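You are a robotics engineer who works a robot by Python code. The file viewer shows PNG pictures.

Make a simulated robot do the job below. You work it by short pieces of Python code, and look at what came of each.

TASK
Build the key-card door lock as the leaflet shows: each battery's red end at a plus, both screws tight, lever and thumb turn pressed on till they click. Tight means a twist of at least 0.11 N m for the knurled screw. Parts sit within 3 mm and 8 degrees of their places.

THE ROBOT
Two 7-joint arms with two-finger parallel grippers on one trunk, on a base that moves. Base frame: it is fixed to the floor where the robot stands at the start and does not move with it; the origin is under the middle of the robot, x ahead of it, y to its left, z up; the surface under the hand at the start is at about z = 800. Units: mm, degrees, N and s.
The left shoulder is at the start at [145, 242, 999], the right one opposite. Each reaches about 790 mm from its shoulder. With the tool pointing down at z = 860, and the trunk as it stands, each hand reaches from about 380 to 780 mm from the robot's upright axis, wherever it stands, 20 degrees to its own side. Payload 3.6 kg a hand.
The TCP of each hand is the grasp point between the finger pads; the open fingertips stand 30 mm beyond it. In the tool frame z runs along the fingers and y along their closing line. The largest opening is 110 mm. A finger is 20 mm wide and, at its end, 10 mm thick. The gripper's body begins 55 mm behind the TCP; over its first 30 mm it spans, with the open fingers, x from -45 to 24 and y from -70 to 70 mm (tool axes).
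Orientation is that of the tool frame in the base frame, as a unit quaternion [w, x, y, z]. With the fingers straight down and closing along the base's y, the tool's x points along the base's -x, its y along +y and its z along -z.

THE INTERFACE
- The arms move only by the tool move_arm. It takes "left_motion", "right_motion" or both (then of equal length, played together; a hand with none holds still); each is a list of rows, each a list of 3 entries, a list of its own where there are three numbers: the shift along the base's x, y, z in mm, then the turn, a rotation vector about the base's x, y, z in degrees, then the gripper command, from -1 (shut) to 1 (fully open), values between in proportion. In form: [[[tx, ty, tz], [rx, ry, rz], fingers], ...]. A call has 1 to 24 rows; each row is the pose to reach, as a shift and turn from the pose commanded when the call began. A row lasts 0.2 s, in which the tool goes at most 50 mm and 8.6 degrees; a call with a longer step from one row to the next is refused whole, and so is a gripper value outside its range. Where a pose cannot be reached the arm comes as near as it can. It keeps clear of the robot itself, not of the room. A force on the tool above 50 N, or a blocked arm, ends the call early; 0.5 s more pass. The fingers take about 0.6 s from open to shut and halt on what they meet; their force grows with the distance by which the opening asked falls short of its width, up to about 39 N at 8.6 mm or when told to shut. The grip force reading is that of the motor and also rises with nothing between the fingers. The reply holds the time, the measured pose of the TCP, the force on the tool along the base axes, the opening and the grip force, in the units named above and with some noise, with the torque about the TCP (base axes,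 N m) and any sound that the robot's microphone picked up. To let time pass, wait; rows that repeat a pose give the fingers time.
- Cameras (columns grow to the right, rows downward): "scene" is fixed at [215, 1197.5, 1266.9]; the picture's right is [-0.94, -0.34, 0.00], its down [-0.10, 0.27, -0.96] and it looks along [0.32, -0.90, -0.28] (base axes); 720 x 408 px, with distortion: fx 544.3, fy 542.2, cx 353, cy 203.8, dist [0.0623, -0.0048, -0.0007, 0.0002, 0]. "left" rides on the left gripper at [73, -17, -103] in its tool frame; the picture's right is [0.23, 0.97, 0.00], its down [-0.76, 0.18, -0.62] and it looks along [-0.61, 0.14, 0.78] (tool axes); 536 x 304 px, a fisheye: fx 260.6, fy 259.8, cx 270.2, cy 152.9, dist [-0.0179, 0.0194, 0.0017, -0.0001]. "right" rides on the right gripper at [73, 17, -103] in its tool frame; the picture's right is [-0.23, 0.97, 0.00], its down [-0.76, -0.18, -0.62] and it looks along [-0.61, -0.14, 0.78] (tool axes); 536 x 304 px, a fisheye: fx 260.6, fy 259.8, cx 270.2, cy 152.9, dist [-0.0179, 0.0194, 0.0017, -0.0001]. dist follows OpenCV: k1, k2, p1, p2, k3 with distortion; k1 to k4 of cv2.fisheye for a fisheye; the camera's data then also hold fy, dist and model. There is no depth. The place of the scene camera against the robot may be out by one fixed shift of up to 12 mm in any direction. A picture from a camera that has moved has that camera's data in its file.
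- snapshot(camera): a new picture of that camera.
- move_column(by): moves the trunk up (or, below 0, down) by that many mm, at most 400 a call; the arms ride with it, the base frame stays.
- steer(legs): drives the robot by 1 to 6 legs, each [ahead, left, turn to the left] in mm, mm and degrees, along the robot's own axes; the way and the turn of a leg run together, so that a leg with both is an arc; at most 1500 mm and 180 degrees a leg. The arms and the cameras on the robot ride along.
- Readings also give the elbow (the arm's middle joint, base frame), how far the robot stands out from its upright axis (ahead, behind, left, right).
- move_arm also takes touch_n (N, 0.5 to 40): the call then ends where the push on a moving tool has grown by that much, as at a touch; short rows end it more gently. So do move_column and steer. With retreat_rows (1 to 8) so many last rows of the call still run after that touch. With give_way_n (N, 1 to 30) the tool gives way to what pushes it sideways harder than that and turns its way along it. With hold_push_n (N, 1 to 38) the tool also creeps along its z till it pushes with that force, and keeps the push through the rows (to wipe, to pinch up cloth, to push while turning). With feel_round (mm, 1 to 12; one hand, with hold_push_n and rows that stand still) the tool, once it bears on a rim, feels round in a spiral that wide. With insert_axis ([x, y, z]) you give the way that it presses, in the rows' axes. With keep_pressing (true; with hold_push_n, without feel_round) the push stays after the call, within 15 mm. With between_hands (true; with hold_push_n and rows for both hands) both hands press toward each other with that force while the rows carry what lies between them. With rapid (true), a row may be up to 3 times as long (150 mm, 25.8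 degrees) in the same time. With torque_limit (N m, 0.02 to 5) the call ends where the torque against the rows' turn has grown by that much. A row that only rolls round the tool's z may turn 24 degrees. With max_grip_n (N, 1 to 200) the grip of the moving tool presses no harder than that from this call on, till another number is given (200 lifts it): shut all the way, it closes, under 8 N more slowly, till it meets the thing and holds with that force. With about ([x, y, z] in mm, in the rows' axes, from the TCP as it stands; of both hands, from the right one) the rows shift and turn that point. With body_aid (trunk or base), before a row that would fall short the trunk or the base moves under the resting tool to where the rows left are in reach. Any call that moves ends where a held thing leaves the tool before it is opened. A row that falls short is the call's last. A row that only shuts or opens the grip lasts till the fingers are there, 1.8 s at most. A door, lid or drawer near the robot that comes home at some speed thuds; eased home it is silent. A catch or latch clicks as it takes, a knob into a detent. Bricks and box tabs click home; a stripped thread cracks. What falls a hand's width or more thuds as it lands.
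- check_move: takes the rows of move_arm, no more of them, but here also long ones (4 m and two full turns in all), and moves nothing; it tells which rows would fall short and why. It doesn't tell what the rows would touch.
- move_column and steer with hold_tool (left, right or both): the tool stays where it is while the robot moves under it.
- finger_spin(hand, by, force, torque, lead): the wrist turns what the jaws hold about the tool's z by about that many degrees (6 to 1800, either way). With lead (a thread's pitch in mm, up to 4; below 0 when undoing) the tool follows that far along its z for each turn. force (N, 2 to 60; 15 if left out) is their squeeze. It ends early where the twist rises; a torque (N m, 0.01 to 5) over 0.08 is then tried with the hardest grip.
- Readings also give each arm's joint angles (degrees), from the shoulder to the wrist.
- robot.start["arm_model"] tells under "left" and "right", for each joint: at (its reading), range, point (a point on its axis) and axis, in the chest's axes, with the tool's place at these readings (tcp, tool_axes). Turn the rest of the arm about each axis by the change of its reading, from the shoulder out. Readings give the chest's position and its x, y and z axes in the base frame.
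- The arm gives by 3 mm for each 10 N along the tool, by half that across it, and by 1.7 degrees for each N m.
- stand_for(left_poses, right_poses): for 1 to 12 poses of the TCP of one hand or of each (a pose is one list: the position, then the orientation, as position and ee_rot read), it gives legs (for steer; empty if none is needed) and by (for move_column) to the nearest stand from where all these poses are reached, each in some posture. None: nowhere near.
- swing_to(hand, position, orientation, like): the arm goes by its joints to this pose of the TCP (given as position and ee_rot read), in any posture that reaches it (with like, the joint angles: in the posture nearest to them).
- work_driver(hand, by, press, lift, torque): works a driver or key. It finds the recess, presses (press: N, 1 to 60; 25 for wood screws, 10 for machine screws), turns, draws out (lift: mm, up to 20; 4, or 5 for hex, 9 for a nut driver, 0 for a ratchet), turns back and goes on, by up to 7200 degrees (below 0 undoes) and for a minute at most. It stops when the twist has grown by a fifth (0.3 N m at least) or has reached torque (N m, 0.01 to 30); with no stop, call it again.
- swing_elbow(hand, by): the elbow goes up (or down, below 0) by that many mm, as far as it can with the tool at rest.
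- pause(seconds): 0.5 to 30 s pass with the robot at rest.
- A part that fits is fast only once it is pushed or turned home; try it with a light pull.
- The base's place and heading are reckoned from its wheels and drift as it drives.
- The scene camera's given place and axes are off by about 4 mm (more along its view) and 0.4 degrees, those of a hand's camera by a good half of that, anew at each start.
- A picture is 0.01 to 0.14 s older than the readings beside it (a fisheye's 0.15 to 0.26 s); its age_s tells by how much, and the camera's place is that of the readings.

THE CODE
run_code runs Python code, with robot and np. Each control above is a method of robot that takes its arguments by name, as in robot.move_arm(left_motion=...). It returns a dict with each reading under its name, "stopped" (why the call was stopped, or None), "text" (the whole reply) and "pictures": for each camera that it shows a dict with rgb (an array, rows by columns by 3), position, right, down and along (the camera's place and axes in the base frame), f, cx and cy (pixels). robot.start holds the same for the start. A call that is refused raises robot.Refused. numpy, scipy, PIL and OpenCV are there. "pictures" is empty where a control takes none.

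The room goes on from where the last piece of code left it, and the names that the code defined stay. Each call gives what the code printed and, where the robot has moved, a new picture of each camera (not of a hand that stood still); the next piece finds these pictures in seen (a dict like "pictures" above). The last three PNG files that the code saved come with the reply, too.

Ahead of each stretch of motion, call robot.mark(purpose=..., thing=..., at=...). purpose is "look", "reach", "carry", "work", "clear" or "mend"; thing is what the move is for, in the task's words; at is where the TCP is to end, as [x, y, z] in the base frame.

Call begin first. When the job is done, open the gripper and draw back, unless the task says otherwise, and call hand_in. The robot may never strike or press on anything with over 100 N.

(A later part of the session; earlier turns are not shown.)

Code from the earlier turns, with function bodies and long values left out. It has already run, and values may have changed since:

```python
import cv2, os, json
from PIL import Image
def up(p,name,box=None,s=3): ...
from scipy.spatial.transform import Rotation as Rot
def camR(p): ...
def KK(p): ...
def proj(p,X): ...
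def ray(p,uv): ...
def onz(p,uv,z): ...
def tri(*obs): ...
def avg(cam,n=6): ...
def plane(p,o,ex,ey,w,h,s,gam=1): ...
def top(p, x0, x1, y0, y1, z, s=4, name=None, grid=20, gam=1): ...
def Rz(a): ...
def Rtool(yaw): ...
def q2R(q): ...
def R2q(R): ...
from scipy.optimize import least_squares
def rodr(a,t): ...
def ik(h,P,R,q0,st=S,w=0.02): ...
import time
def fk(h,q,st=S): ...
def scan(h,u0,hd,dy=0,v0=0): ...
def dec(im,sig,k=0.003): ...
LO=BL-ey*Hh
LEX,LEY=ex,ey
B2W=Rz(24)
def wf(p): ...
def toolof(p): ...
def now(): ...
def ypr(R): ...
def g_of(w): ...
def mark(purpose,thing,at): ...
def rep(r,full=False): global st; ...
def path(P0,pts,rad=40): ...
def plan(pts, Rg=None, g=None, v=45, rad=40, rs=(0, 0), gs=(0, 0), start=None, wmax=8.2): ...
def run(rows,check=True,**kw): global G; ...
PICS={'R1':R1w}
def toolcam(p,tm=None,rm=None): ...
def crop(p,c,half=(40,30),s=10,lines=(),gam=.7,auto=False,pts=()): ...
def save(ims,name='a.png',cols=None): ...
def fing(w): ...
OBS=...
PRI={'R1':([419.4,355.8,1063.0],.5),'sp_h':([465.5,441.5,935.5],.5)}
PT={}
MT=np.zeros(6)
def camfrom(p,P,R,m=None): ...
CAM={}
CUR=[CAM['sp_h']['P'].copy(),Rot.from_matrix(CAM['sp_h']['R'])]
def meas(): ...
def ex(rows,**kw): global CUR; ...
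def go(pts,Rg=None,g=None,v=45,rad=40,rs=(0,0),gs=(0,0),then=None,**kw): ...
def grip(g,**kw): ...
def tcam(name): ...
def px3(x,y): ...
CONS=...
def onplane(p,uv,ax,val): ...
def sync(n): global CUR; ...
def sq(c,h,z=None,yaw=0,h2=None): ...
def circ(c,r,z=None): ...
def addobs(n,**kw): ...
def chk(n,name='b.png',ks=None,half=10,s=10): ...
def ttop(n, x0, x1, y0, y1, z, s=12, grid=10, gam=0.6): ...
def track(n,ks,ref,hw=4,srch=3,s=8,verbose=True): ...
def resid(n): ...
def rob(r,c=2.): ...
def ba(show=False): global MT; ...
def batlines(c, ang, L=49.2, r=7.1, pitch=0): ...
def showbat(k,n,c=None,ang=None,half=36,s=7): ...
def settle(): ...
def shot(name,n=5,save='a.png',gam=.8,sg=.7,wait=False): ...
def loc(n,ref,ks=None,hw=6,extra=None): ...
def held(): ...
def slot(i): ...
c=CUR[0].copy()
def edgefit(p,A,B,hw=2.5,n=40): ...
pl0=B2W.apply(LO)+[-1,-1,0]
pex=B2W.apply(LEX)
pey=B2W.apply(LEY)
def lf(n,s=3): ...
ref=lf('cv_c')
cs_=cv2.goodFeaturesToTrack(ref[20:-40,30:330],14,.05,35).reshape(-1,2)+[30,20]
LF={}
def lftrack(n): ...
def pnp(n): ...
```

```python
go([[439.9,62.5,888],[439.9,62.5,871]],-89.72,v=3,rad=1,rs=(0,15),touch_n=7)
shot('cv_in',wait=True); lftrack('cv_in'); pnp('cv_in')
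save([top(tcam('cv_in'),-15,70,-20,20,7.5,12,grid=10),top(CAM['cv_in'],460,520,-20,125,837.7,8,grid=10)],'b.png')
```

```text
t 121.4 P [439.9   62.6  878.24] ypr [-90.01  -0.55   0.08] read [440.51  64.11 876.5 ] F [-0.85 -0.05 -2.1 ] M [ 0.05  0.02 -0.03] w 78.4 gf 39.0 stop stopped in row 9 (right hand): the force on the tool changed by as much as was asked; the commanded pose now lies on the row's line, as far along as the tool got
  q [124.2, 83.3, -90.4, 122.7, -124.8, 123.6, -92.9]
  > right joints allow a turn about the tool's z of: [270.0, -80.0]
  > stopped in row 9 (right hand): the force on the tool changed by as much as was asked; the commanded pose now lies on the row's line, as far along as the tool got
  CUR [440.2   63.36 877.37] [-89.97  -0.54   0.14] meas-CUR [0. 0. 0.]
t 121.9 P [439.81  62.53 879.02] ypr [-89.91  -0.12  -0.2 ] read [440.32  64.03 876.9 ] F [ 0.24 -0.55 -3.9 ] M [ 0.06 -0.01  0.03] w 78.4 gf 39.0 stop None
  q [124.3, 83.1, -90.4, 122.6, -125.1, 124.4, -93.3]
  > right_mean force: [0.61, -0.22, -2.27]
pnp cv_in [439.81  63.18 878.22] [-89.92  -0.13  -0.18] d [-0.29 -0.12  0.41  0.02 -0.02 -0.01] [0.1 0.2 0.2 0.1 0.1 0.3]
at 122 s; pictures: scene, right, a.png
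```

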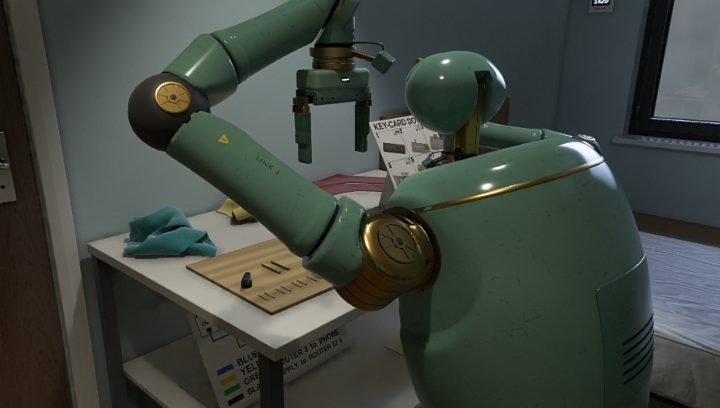

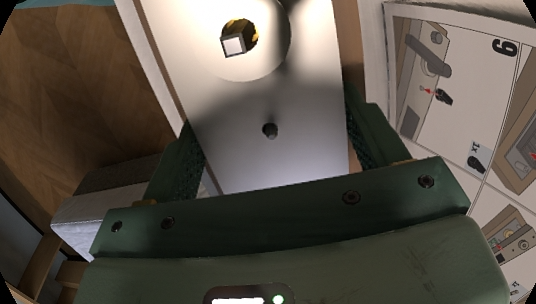

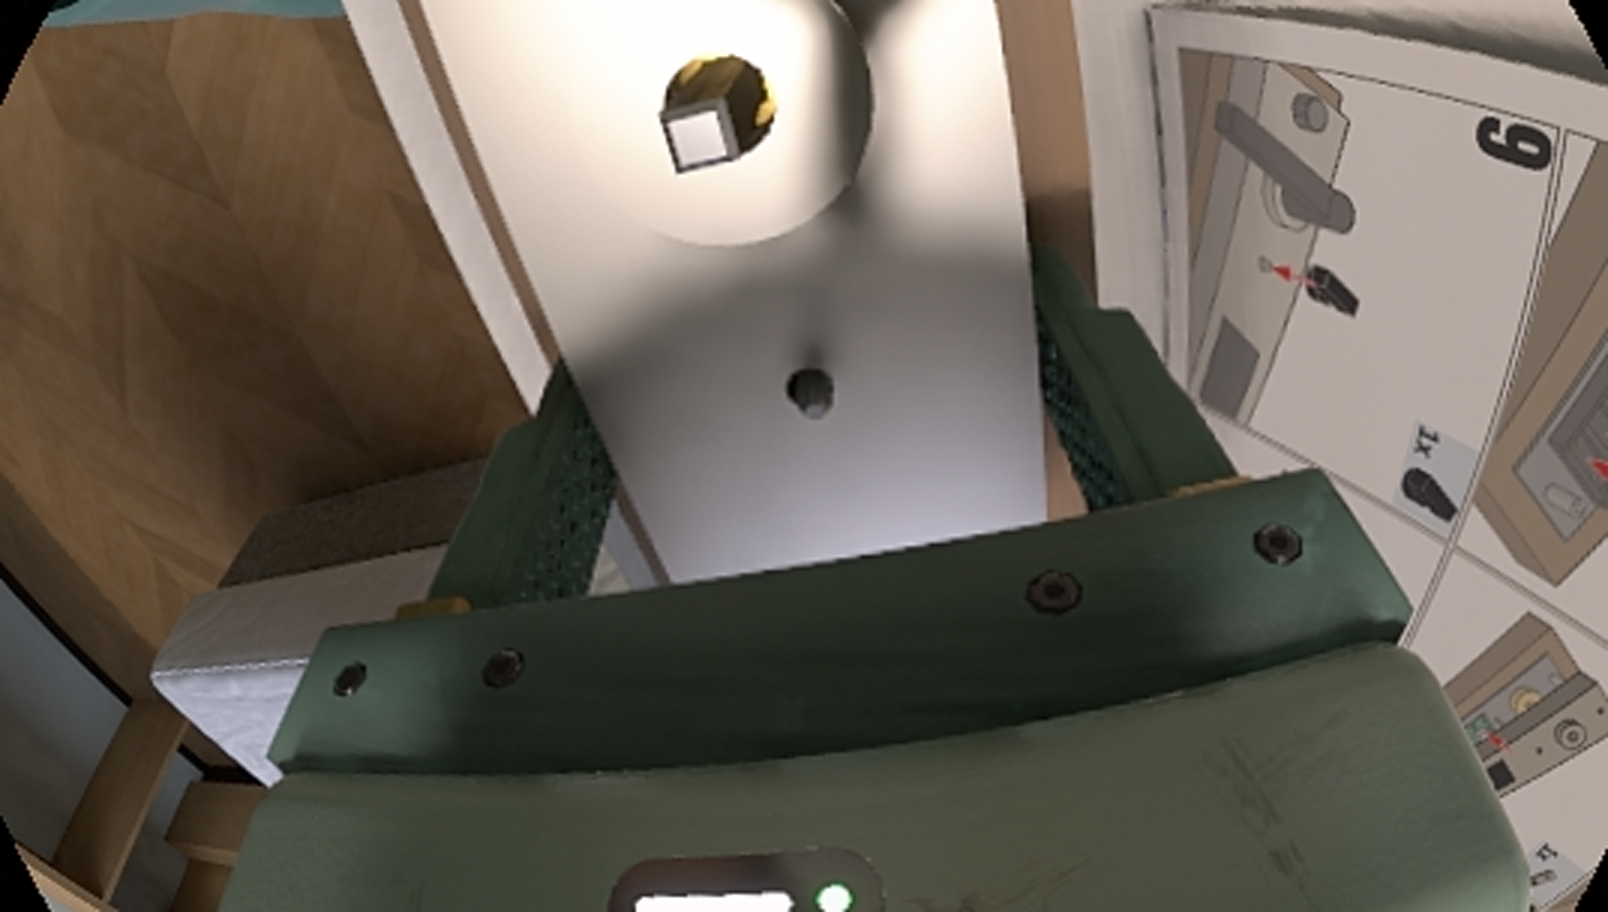

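```python
print(tri((CAM['hub_p'],px3(425,128)),(CAM['b3_c'],px3(92,308)),(CAM['hub_in'],px3(309,182)),(CAM['R1'],px3(559,342)),(CAM['hub_h'],px3(1401,267))))
print(tri((CAM['hub_p'],px3(1522,287)),(CAM['b3_c'],px3(1292,380)),(CAM['b2_c'],px3(1151,464)),(CAM['hub_c'],px3(1564,268))))
print(PT['plFA'],PT['plNA'])
# side of the plate as seen from the tray
im=plane(CAM['hub_g'],[470,184.8,848],[-1,-.01,0],[0,0,-1],60,16,20); im=im.copy()
for z in range(834,848,2): cv2.putText(im,str(z),(0,(848-z)*20+4),0,.4,(0,255,255),1); cv2.line(im,(30,(848-z)*20),(60,(848-z)*20),(0,255,255))
Image.fromarray(im).save('a.png')
print('shaft top in tool',onplane(tcam('cv_in'),px3(815,409),0,64.43-CUR[0][1]), 'spindle', onplane(tcam('cv_in'),px3(697,137),0,115.8-CUR[0][1]),onplane(tcam('cv_in'),px3(711,108),0,115.8-62.17))
print(PT['cvT'],PT['cvS'],PT['cvB'],PT['pcb_hn'])
```

```text
(array([498.85, 209.05, 837.48]), [array([ 0. , -0.1]), array([-0.1,  0.2]), array([0.9, 0.6]), array([ 0.8, -0.2]), array([ 1.3, -0.4])])
(array([ 381.43, -141.43,  837.01]), [array([ 0.3, -0.7]), array([-0.5,  2. ]), array([ 0.4, -1.5]), array([-0. ,  0.2])])
[474.77 184.85 839.86] [404.04 184.07 839.94]
shaft top in tool [1.25 0.78 2.12] spindle [ 52.62  -1.75 -12.19] [53.63 -1.07 -1.12]
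[667.5  484.13 835.61] [668.27 535.64 845.94] [665.89 316.23 834.92] [545.87 430.76 806.94]
at 122 s; pictures: a.png
```

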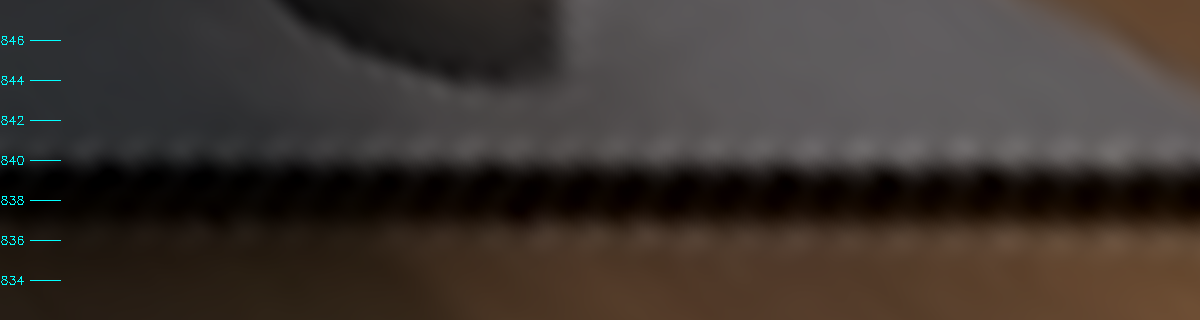

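```python
c=CUR[0]+[.5,-.7,.3]
go([c,[c[0],c[1],870]],-89.72,v=2,rad=.3,rs=(0,8),touch_n=7)
shot('cv_in2',wait=True,save=None); lftrack('cv_in2'); pnp('cv_in2')
save([top(tcam(n),-15,70,-20,20,7.5,12,grid=10) for n in ('cv_in','cv_in2')],'b.png')
```

```text
t 123.6 P [440.68  61.37 875.41] ypr [-89.66  -0.07   0.13] read [441.21  63.77 874.5 ] F [-0.18  0.9  -0.9 ] M [-0.26  0.07 -0.04] w 78.4 gf 39.2 stop stopped in row 6 (right hand): the force on the tool changed by as much as was asked; the commanded pose now lies on the row's line, as far along as the tool got
  q [123.7, 83.3, -90.3, 122.4, -124.9, 123.7, -93.5]
  > right joints allow a turn about the tool's z of: [270.0, -80.0]
  > stopped in row 6 (right hand): the force on the tool changed by as much as was asked; the commanded pose now lies on the row's line, as far along as the tool got
  CUR [440.95  62.57 874.96] [-89.67  -0.1    0.16] meas-CUR [0. 0. 0.]
t 124.1 P [440.54  61.26 875.41] ypr [-89.72  -0.06   0.13] read [441.02  63.69 874.5 ] F [ 0.04 -0.09 -1.1 ] M [ 0.01  0.04 -0.02] w 78.4 gf 38.9 stop None
  q [123.7, 83.3, -90.3, 122.4, -124.9, 123.7, -93.5]
  > right_mean force: [0.53, 0.22, -1.07]
pnp cv_in2 [439.81  61.92 875.78] [-89.71  -0.09   0.12] d [-1.01 -0.58  0.83 -0.02 -0.02  0.01] [0.2 0.2 0.3 0.4 1.7 0.3]
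at 124 s; pictures: scene, b.png
```

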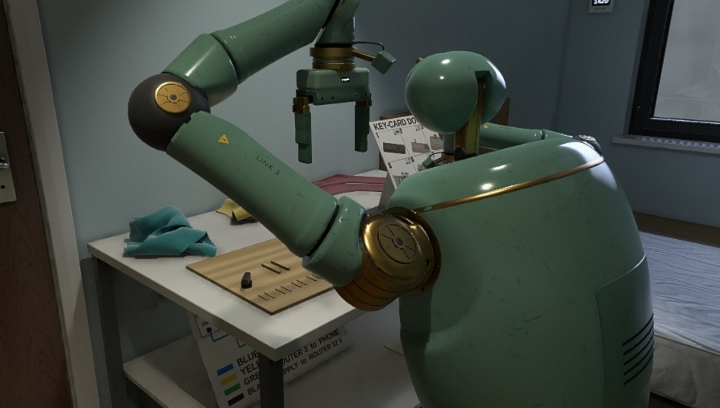

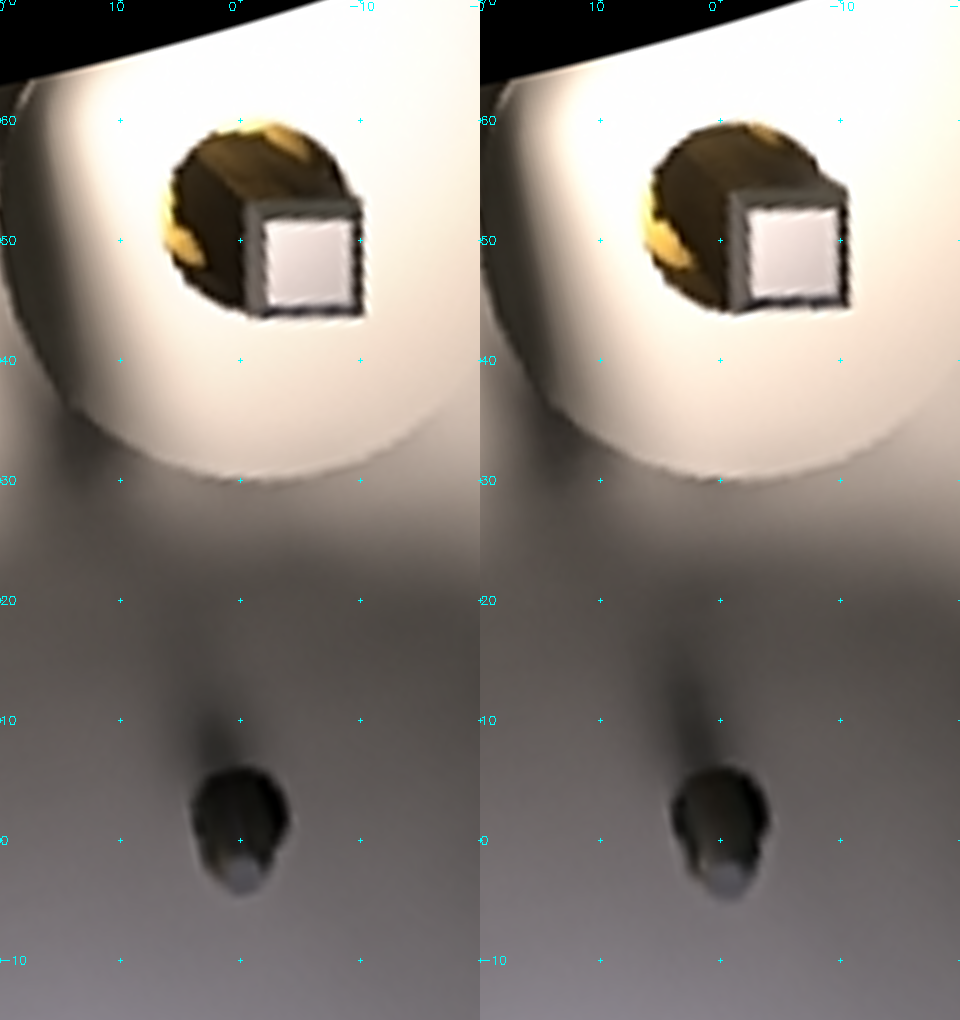

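```python
c=CUR[0].copy(); s2=PT['scr2']; print(PT['scr1'],s2,PT['rackh'])
mark('clear','cover',c+[0,0,60]); grip(g_of(90))
mark('reach','screw',[s2[0],s2[1],860.5])
go([[c[0],c[1],950],[s2[0],s2[1],945],[s2[0],s2[1],880]],-180,g_of(32),rad=[22,45],rs=(55,20),gs=(90,20))
shot('s2_h',wait=True); top(CAM['s2_h'],440,495,340,460,835.7,10,'b.png',grid=10);
```

```text
[466.22 402.82 836.11] [465.86 363.39 836.57] [467.17 443.25 825.74]
t 124.8 P [440.13  61.11 875.31] ypr [-89.72  -0.04   0.14] read [439.58  62.5  875.3 ] F [-0.48 -0.65 -1.1 ] M [-0.01 -0.02  0.02] w 90.3 gf 0.1 stop None
  q [123.7, 83.3, -90.3, 122.5, -124.9, 123.8, -93.5]
  > right_mean force: [-0.06, 0.18, -0.27]
  > right joints allow a turn about the tool's z of: [270.0, -80.0]
  CUR [439.81  61.92 875.78] [-89.71  -0.09   0.12] meas-CUR [ 0.04 -0.12 -0.48]
t 128.2 P [467.24 362.78 877.25] ypr [-179.82   -0.12    0.02] read [468.52 364.58 876.4 ] F [-0.05 -0.13 -0.2 ] M [ 0.02 -0.02  0.01] w 32.2 gf 0.1 stop None
  q [106.3, 27.7, -71.9, 116.0, -136.8, 134.7, 37.8]
  > right joints allow a turn about the tool's z of: [150.0, -220.0]
  CUR [465.86 363.39 880.  ] [180.   0.  -0.] meas-CUR [ 2.02  0.3  -3.18]
t 128.7 P [467.12 362.56 877.48] ypr [-179.71   -0.1     0.04] read [468.41 364.32 876.6 ] F [-0.95  0.67  0.  ] M [-0.    0.03 -0.02] w 32.2 gf 0.1 stop None
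  q [106.3, 27.8, -71.8, 116.0, -136.8, 134.7, 37.7]
  > right_mean force: [0.1, 0.2, 0.1]
at 129 s; pictures: scene, right, a.png, b.png
```

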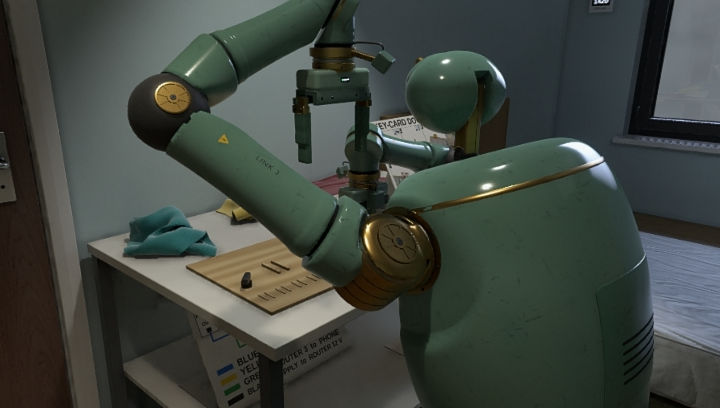

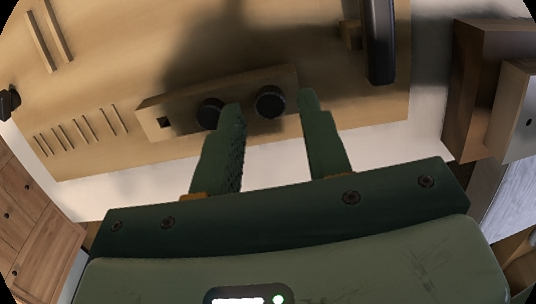

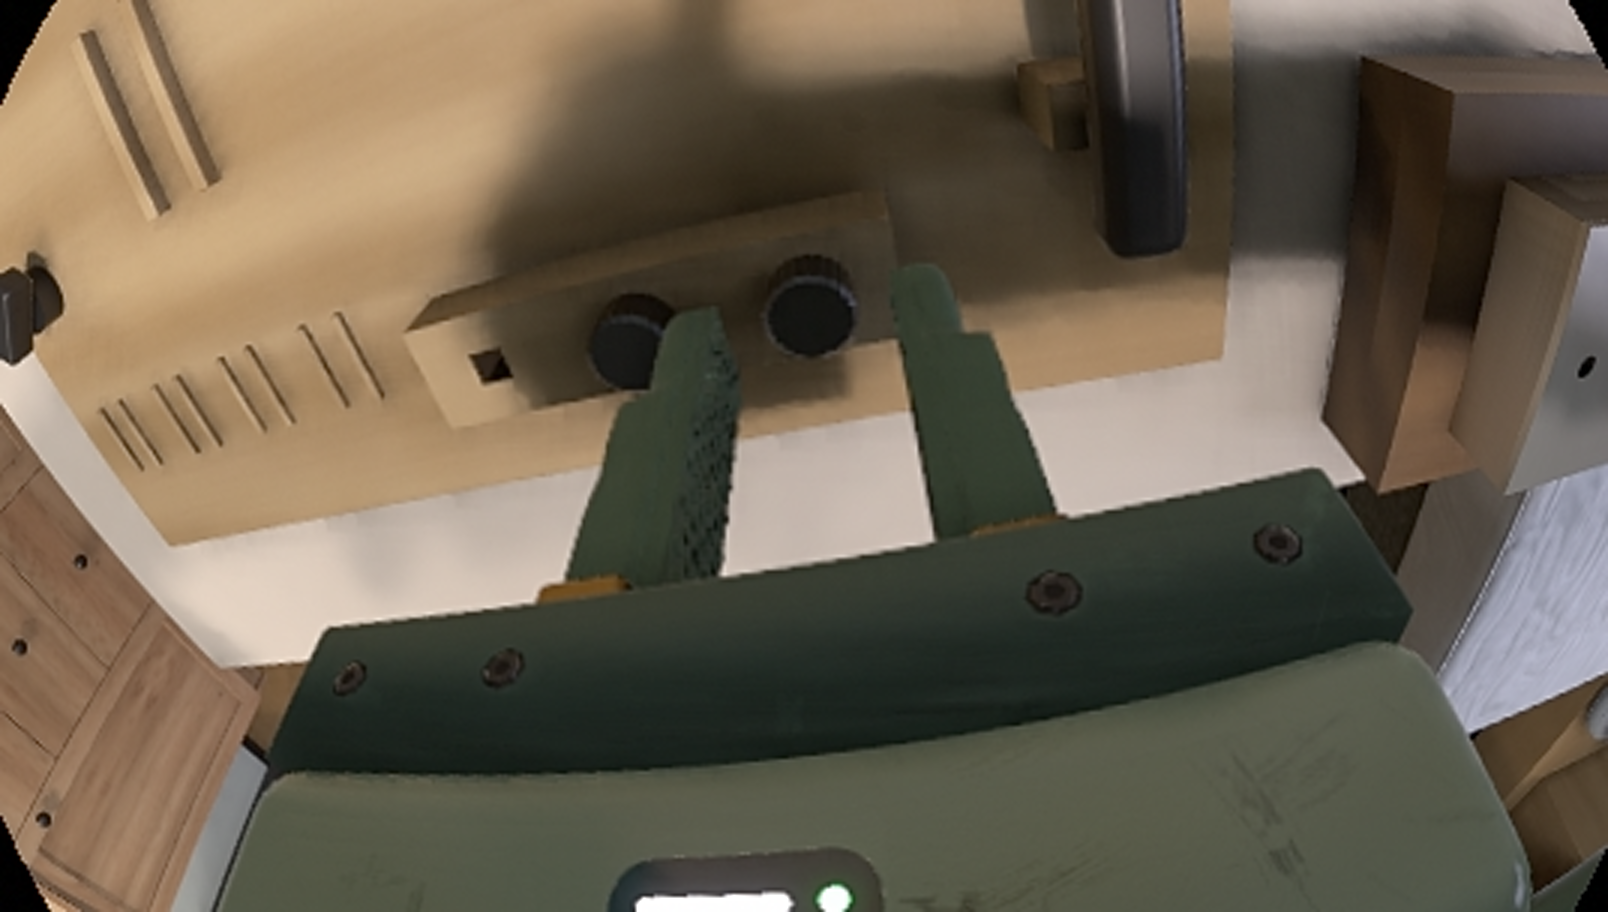

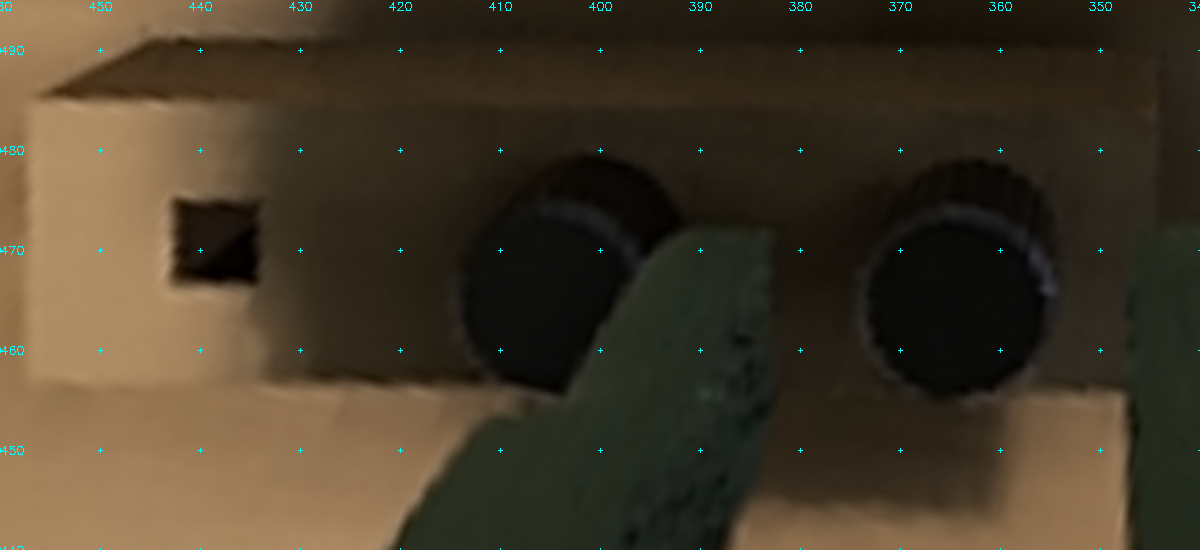

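```python
DR=CUR[0].copy()
OBS['s2_h']=dict(scr2=tuple(proj(CAM['s2_h'],[495-30.8,460-95.6,835.7])),rackh=tuple(proj(CAM['s2_h'],[495-24.2,460-21.5,835.7])))
addobs('s2_h',rgC=(148,221),rgB=(74,44)); o=dict(OBS['s2_h']); pnp('s2_h'); PICS['s2_h']['obs']=o
CUR[0]=(CUR[0]+DR)/2
go([[s2[0],s2[1],872],[s2[0],s2[1],860.7]],-180,g_of(30),v=6,rad=4,then=-1)
shot('s2_g'); 
save([top(tcam('s2_g'),-20,30,-25,25,24,14,grid=10,gam=.5)],'b.png')
```

```text
pnp s2_h [468.47 362.43 877.79] [-179.73   -0.14    0.05] d [ 1.18 -1.    0.01  0.01 -0.03 -0.01] [0.1 0.7 0.2 0.2]
t 130.4 P [465.26 363.61 860.68] ypr [179.8    0.13   0.06] read [465.84 363.72 860.4 ] F [-0.17  0.14  0.1 ] M [-0.04  0.01 -0.01] w 18.6 gf 39.4 stop None
  q [104.0, 27.9, -72.7, 116.8, -138.1, 133.2, 39.3]
  > right joints allow a turn about the tool's z of: [150.0, -230.0]
  CUR [465.86 363.39 860.7 ] [-180.    0.   -0.] meas-CUR [-0.31  0.28 -0.16]
at 130 s; pictures: scene, right, a.png, b.png
```

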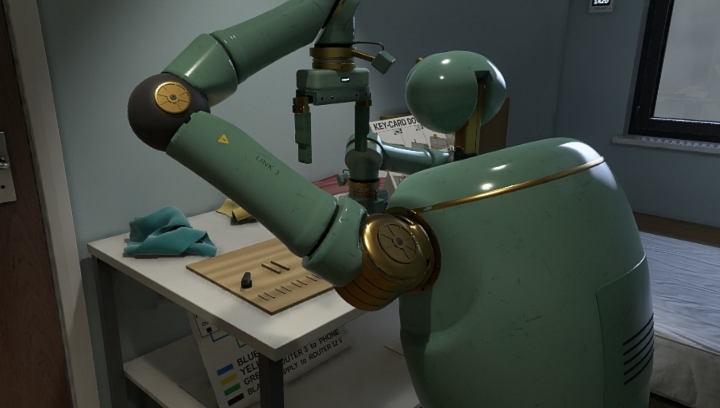

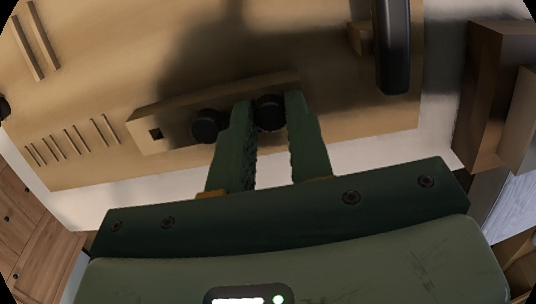

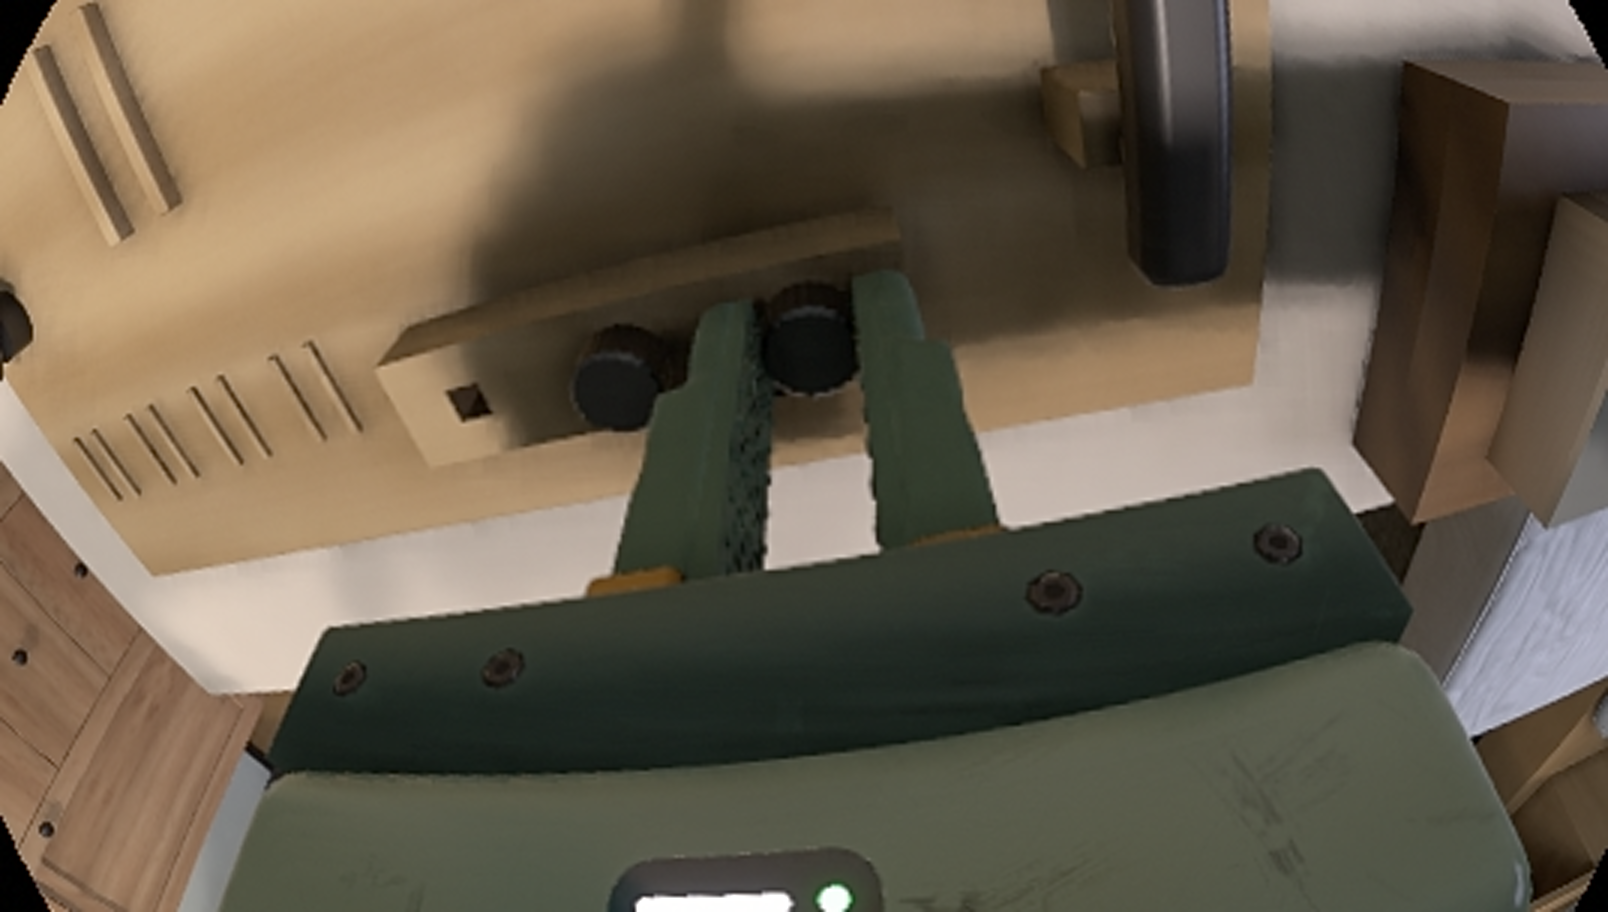

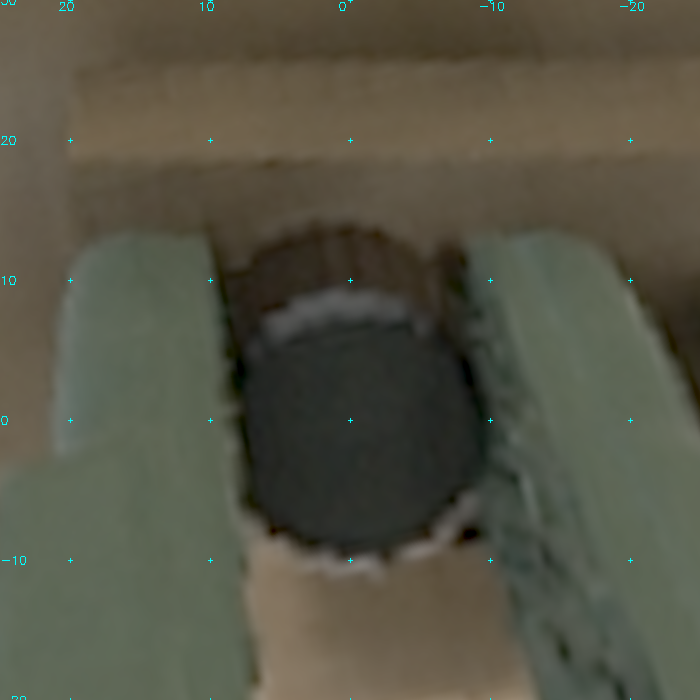

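```python
OBS['s2_h']=PICS['s2_h']['obs']; loc('s2_g','s2_h',['rackh','rgC','rgB']); OBS.pop('s2_h')
zs=CUR[0][2]-836.3; print(zs)
c=CUR[0].copy(); A=PT['postA']
mark('carry','screw',[A[0]+1,A[1],912])
go([[c[0],c[1],950],[A[0]+1,A[1],950],[A[0]+1,A[1],943]],-180,v=35,rad=[55,7])
go([[A[0]+1,A[1],933]],-180,v=5)
shot('s2_c',wait=True)
save([top(tcam('s2_c'),-20,30,-25,25,24,14,grid=10,gam=.5),top(CAM['s2_c'],390,490,50,200,867.3,7,grid=10,gam=.6)],'b.png')
```

```text
loc s2_g [467.13 363.5  860.36] [179.8    0.11   0.08] d [ 1.51 -0.1  -0.22  0.01 -0.01  0.  ] {'rackh': 0.1, 'rgC': 0.1}
24.06072578661781
t 132.9 P [437.28 171.19 944.09] ypr [-179.6     0.08   -0.38] read [438.66 171.77 943.7 ] F [-0.78 -0.46  0.  ] M [0.03 0.01 0.04] w 18.6 gf 38.7 stop None
  q [118.7, 63.9, -70.6, 125.1, -126.0, 141.1, 10.0]
  > right joints allow a turn about the tool's z of: [170.0, -190.0]
  CUR [440.77 172.7  943.  ] [-180.    0.   -0.] meas-CUR [-2.8  -1.22  0.9 ]
t 133.9 P [438.6  172.03 934.17] ypr [-179.76   -0.05   -0.23] read [438.46 172.23 934.1 ] F [-0.39  0.38  0.1 ] M [ 0.   -0.01 -0.02] w 18.6 gf 39.0 stop None
  q [116.9, 64.3, -70.4, 125.9, -126.2, 139.4, 11.2]
  > right joints allow a turn about the tool's z of: [170.0, -190.0]
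  CUR [440.77 172.7  933.  ] [-180.    0.   -0.] meas-CUR [-2.25 -0.57  1.14]
t 134.4 P [439.12 171.7  933.72] ypr [-179.74    0.08   -0.28] read [439.25 171.92 933.3 ] F [-0.04  0.09 -0.1 ] M [0.01 0.03 0.  ] w 18.6 gf 38.8 stop None
  q [117.0, 64.2, -70.5, 125.8, -126.2, 139.5, 11.1]
  > right_mean force: [-0.19, 0.16, -0.16]
at 134 s; pictures: scene, right, a.png
```

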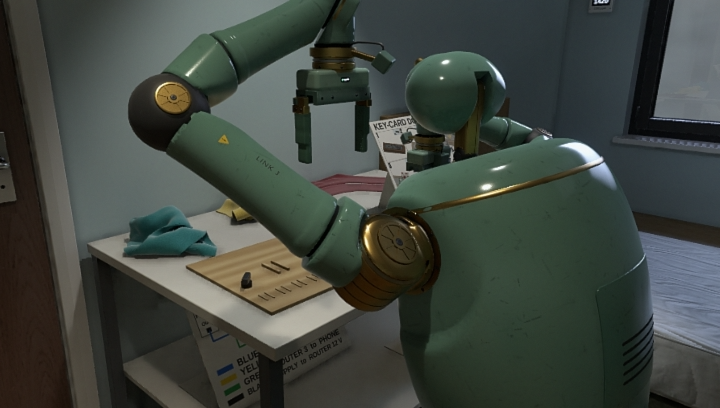

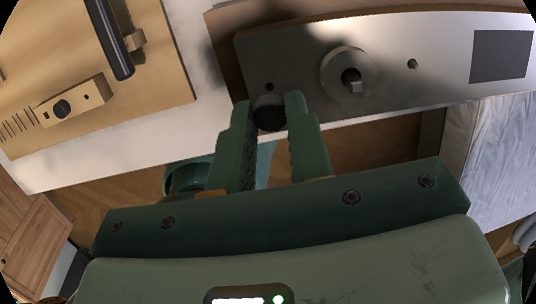

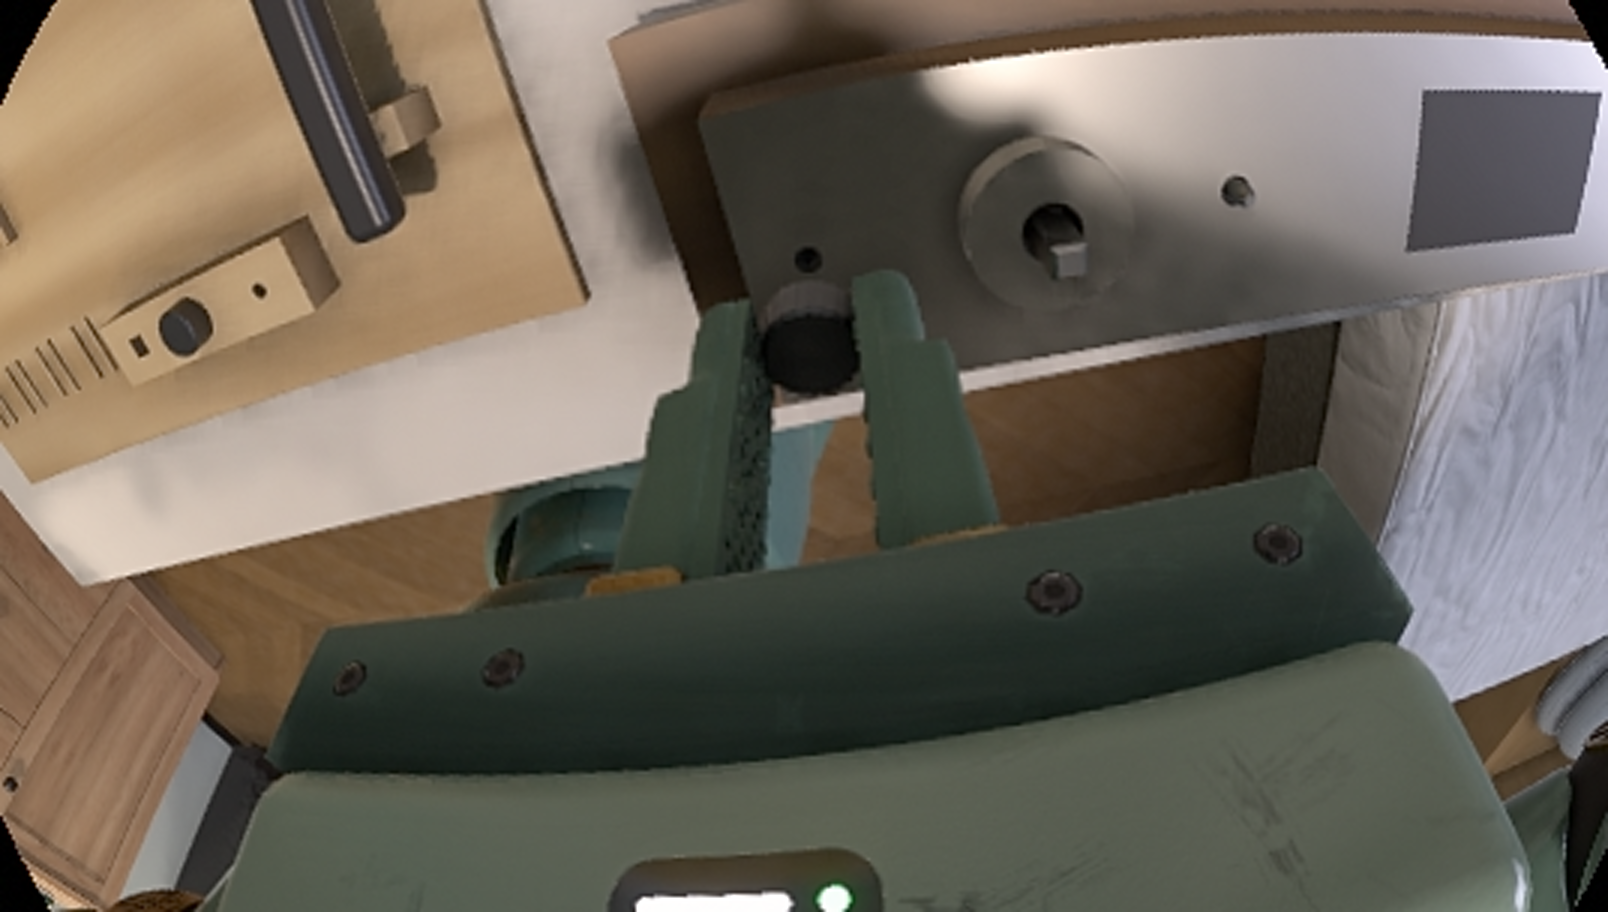

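```python
addobs('hub_p',wFA=(425,128));addobs('b3_c',wFA=(92,308));addobs('hub_in',wFA=(309,182));addobs('hub_h',wFA=(1401,267))
addobs('s2_c',wFA=(607,41),rackh=(139,346),shaft=(1245,197),KA=(808.5,259),KS=(1053,232.5),Kr2=(1407,252),Kr3=(1424,91),Kr1=(1576,234),Kr4=(1602,93),KFA=(697,122),trayN=(584,305))
OBS['s2_h']=PICS['s2_h']['obs']; addobs('s2_h',wFA=(1451,93),KA=(1586,367),KFA=(1588,227),trayN=(1222,358))
addobs('hub_c',trayN=(554,312)); addobs('hub_in',trayN=(385,442))
CONS.append(lambda D:[(D['KA'][2]-D['KFA'][2])/.2]+[(D[k][2]-D['KA'][2]-.7)/.3 for k in ('Kr1','Kr2','Kr3','Kr4') if k in D])
t=time.time(); ba(); print(time.time()-t); resid('s2_c'); resid('s2_h'); print(PT['KA'],PT['KFA'],PT['postA'],PT['postB'],PT['shaft'],MT)
save([top(tcam('s2_c'),-20,30,-25,25,24,14,grid=10,gam=.5),top(CAM['s2_c'],420,460,152,192,PT['KA'][2],17,grid=10,gam=.5)],'c.png')
```

```text
6.299948215484619
s2_c [438.89 171.33 934.24] [-179.77    0.08   -0.31] [('wFA', [-0.0, 0.3]), ('rackh', [-0.1, 0.0]), ('shaft', [0.3, 0.3]), ('KA', [0.1, 0.1]), ('KFA', [-0.1, -0.2]), ('trayN', [0.0, -0.2])]
s2_h [467.93 362.71 877.49] [-179.79   -0.14    0.05] [('scr2', [0.1, -0.4]), ('rackh', [0.3, -0.2]), ('rgC', [-0.1, -0.1]), ('rgB', [-0.3, -0.0]), ('wFA', [-0.0, 0.1]), ('KA', [-0.2, -0.2]), ('KFA', [0.1, 0.3]), ('trayN', [-0.0, 0.2])]
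[438.75 171.62 867.41] [477.76 187.8  867.35] [439.86 172.73 864.21] [ 440.43 -103.87  864.2 ] [440.06  64.52 875.17] [-0.53 -0.36 -0.34 -0.14  0.   -0.03]
at 134 s; pictures: c.png
```

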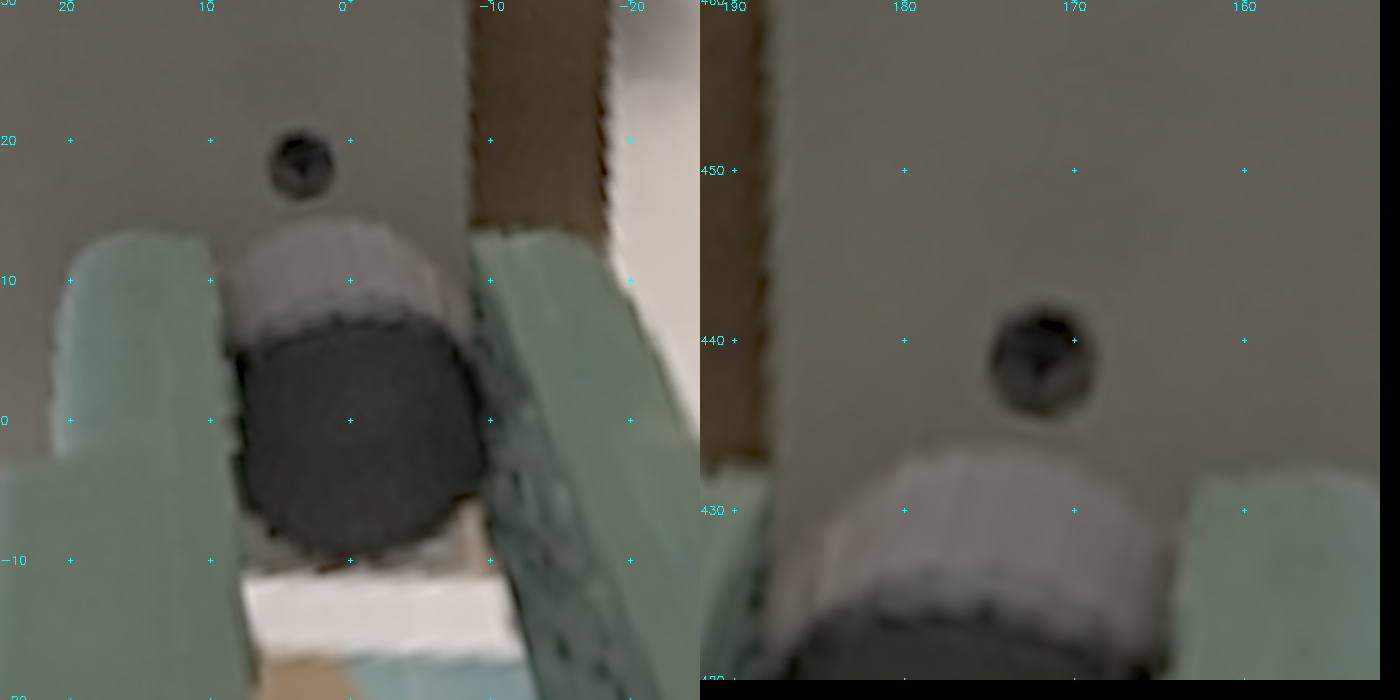

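```python
for k in ('Kr1','Kr2','Kr3','Kr4'): PT[k]=onz(CAM['s2_c'],OBS['s2_c'][k],868.1)
KK_=['wFA','rackh','shaft','Kr1','Kr2','Kr3','Kr4','KFA','trayN']
sync('s2_c')
go([[440.2,172.1,927],[440.2,172.1,918]],-180,v=4,rad=3,rs=(0,8),touch_n=4)
shot('s2_p',wait=True,save=None); loc('s2_p','s2_c',KK_)
bt=np.array([-1,-.1,47]); print(held())
```

```text
t 136.0 P [440.77 173.84 918.44] ypr [179.9   -0.35  -0.02] read [441.4  173.97 918.  ] F [-0.16 -0.62  2.4 ] M [-0.02 -0.01  0.01] w 18.6 gf 38.8 stop None
  q [113.7, 64.6, -69.9, 127.0, -126.5, 136.2, 13.7]
  > right joints allow a turn about the tool's z of: [170.0, -190.0]
  CUR [440.2 172.1 918. ] [-180.    0.   -0.] meas-CUR [0.89 1.81 0.22]
t 136.5 P [440.72 173.84 918.38] ypr [179.89  -0.32  -0.03] read [441.4  173.97 918.  ] F [ 0.09 -0.94  2.8 ] M [-0.04  0.    0.02] w 18.6 gf 39.3 stop None
  q [113.7, 64.6, -69.9, 126.9, -126.5, 136.3, 13.7]
  > right_mean force: [-0.14, -1.05, 1.86]


loc s2_p [440.78 172.91 918.18] [179.81  -0.34  -0.02] d [-0.07 -0.54  0.04  0.01 -0.02 -0.08] {'wFA': 0.2, 'rackh': 0.2, 'shaft': 0.2, 'Kr2': 0.2, 'Kr3': 0.1, 'KFA': 0.2, 'trayN': 0.2}
[440.06 173.   871.18]
at 137 s; pictures: scene, right
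```

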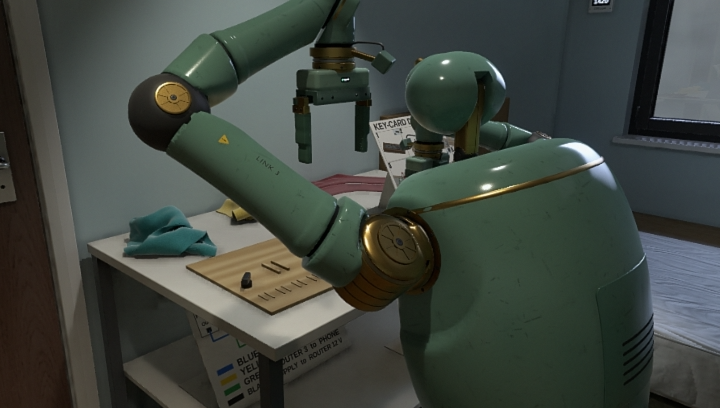

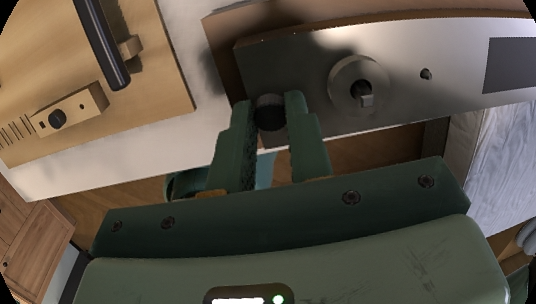

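```python
c=CUR[0]+[-.7,-.8,-.2]; bt=np.array([-1,-.1,51])
go([c,[c[0],c[1],900]],None,v=2.5,rad=.3,touch_n=4)
shot('s2_in',wait=True,save=None); loc('s2_in','s2_c',KK_); print(held())
save([crop(PICS[n],(270,105),(35,35),10,auto=True) for n in ('s2_p','s2_in')],'b.png')
```

```text
t 138.7 P [438.12 172.16 904.76] ypr [179.92  -0.3    0.12] read [439.4  172.32 904.2 ] F [ 0.69  3.37 -1.7 ] M [0.06 0.02 0.  ] w 18.6 gf 38.8 stop stopped in row 8 (right hand): the force on the tool changed by as much as was asked; the commanded pose now lies on the row's line, as far along as the tool got
  q [111.3, 65.6, -69.7, 128.2, -126.6, 134.0, 15.0]
  > right joints allow a turn about the tool's z of: [180.0, -190.0]
  > stopped in row 8 (right hand): the force on the tool changed by as much as was asked; the commanded pose now lies on the row's line, as far along as the tool got
  CUR [438.76 172.24 904.48] [179.9   -0.35   0.22] meas-CUR [0. 0. 0.]
t 139.2 P [438.04 172.12 904.75] ypr [179.92  -0.3    0.12] read [439.4  172.32 904.2 ] F [1.56 2.88 0.  ] M [ 0.03  0.03 -0.01] w 18.6 gf 39.3 stop None
  q [111.3, 65.6, -69.7, 128.2, -126.6, 134.0, 15.0]
  > right_mean force: [2.18, 2.21, -0.79]


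loc s2_in [439.59 172.01 905.53] [179.82  -0.29   0.1 ] d [ 0.86 -0.21  1.05 -0.02  0.02 -0.11] {'wFA': 0.4, 'rackh': 0.2, 'shaft': 1.0, 'Kr2': 0.3, 'Kr3': 0.3, 'KFA': 0.4, 'trayN': 0.4}
[438.85 172.2  854.52]
at 139 s; pictures: scene, right, b.png
```

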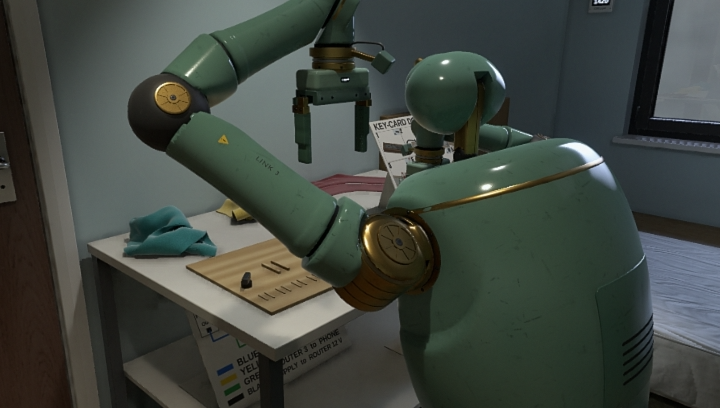

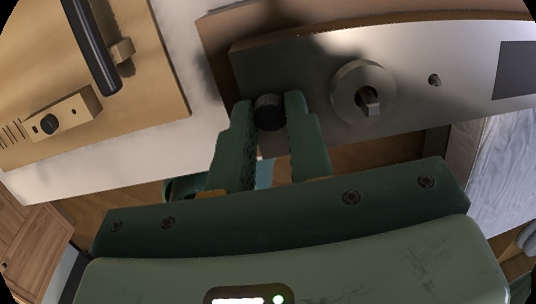

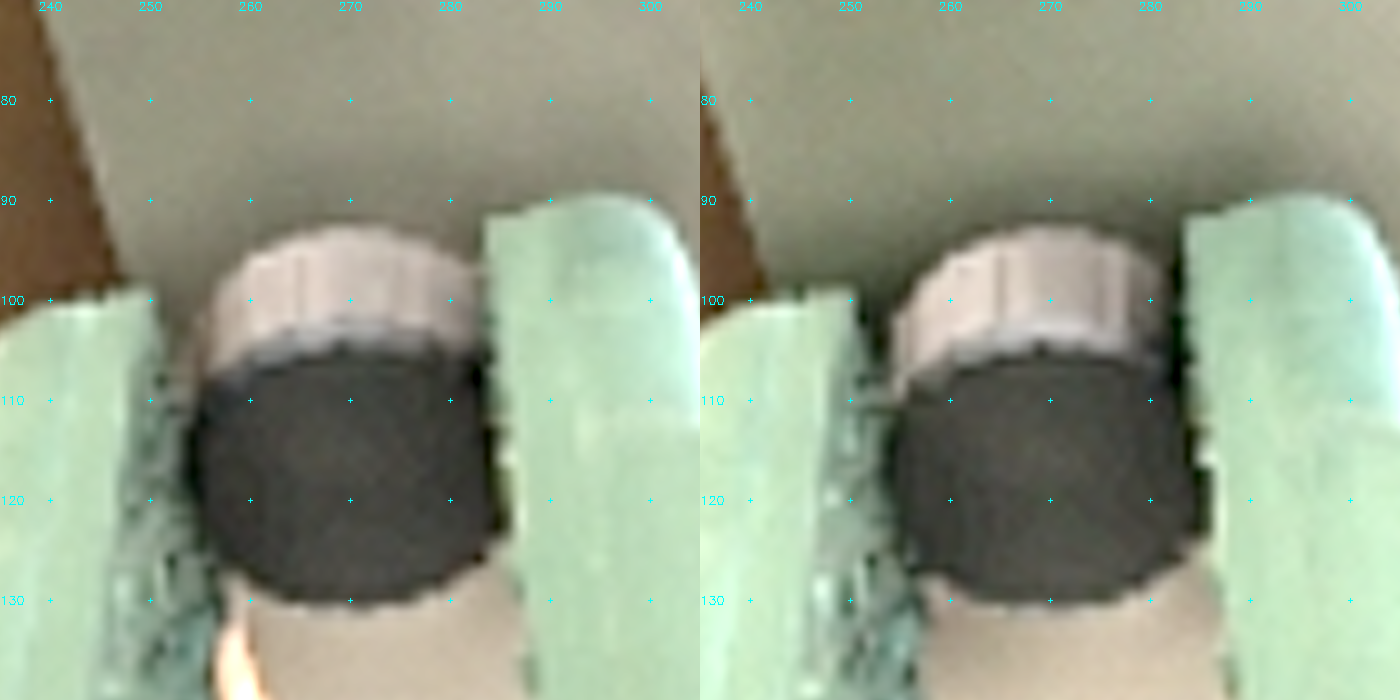

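```python
A=PT['postA']
mark('work','screw',[A[0],A[1],902])
go([[A[0],A[1]-.1,CUR[0][2]]],-180,g_of(27),v=3)
r=robot.finger_spin(hand='right',by=1440,force=15,torque=0.17,lead=0.8); rep(r); CUR=meas(); G=g_of(r['right_grip_width'])
shot('s2_t',wait=False)
```

```text
t 139.7 P [438.81 173.05 905.91] ypr [179.85   0.21  -0.19] read [439.38 172.86 904.7 ] F [ 0.12  0.71 -0.2 ] M [-0.02 -0.01 -0.01] w 27.6 gf 0.1 stop None
  q [111.7, 65.1, -70.1, 127.9, -126.9, 134.7, 14.8]
  > right joints allow a turn about the tool's z of: [180.0, -190.0]
  CUR [439.86 172.63 905.53] [-180.    0.   -0.] meas-CUR [-0.77  0.33 -0.22]
t 197.9 P [439.31 170.5  905.34] ypr [178.47   0.55   0.72] read [440.31 171.74 903.4 ] F [0.14 0.17 0.4 ] M [ 0.    0.   -0.02] w 30.9 gf 0.1 stop None
  q [114.6, 66.1, -73.9, 127.6, -123.4, 130.9, 17.6]
  > right_mean force: [-0.05, -0.58, -0.64]
  > fingers rolled: 1440.0
  > strokes: 10
at 198 s; pictures: scene, right, a.png
```

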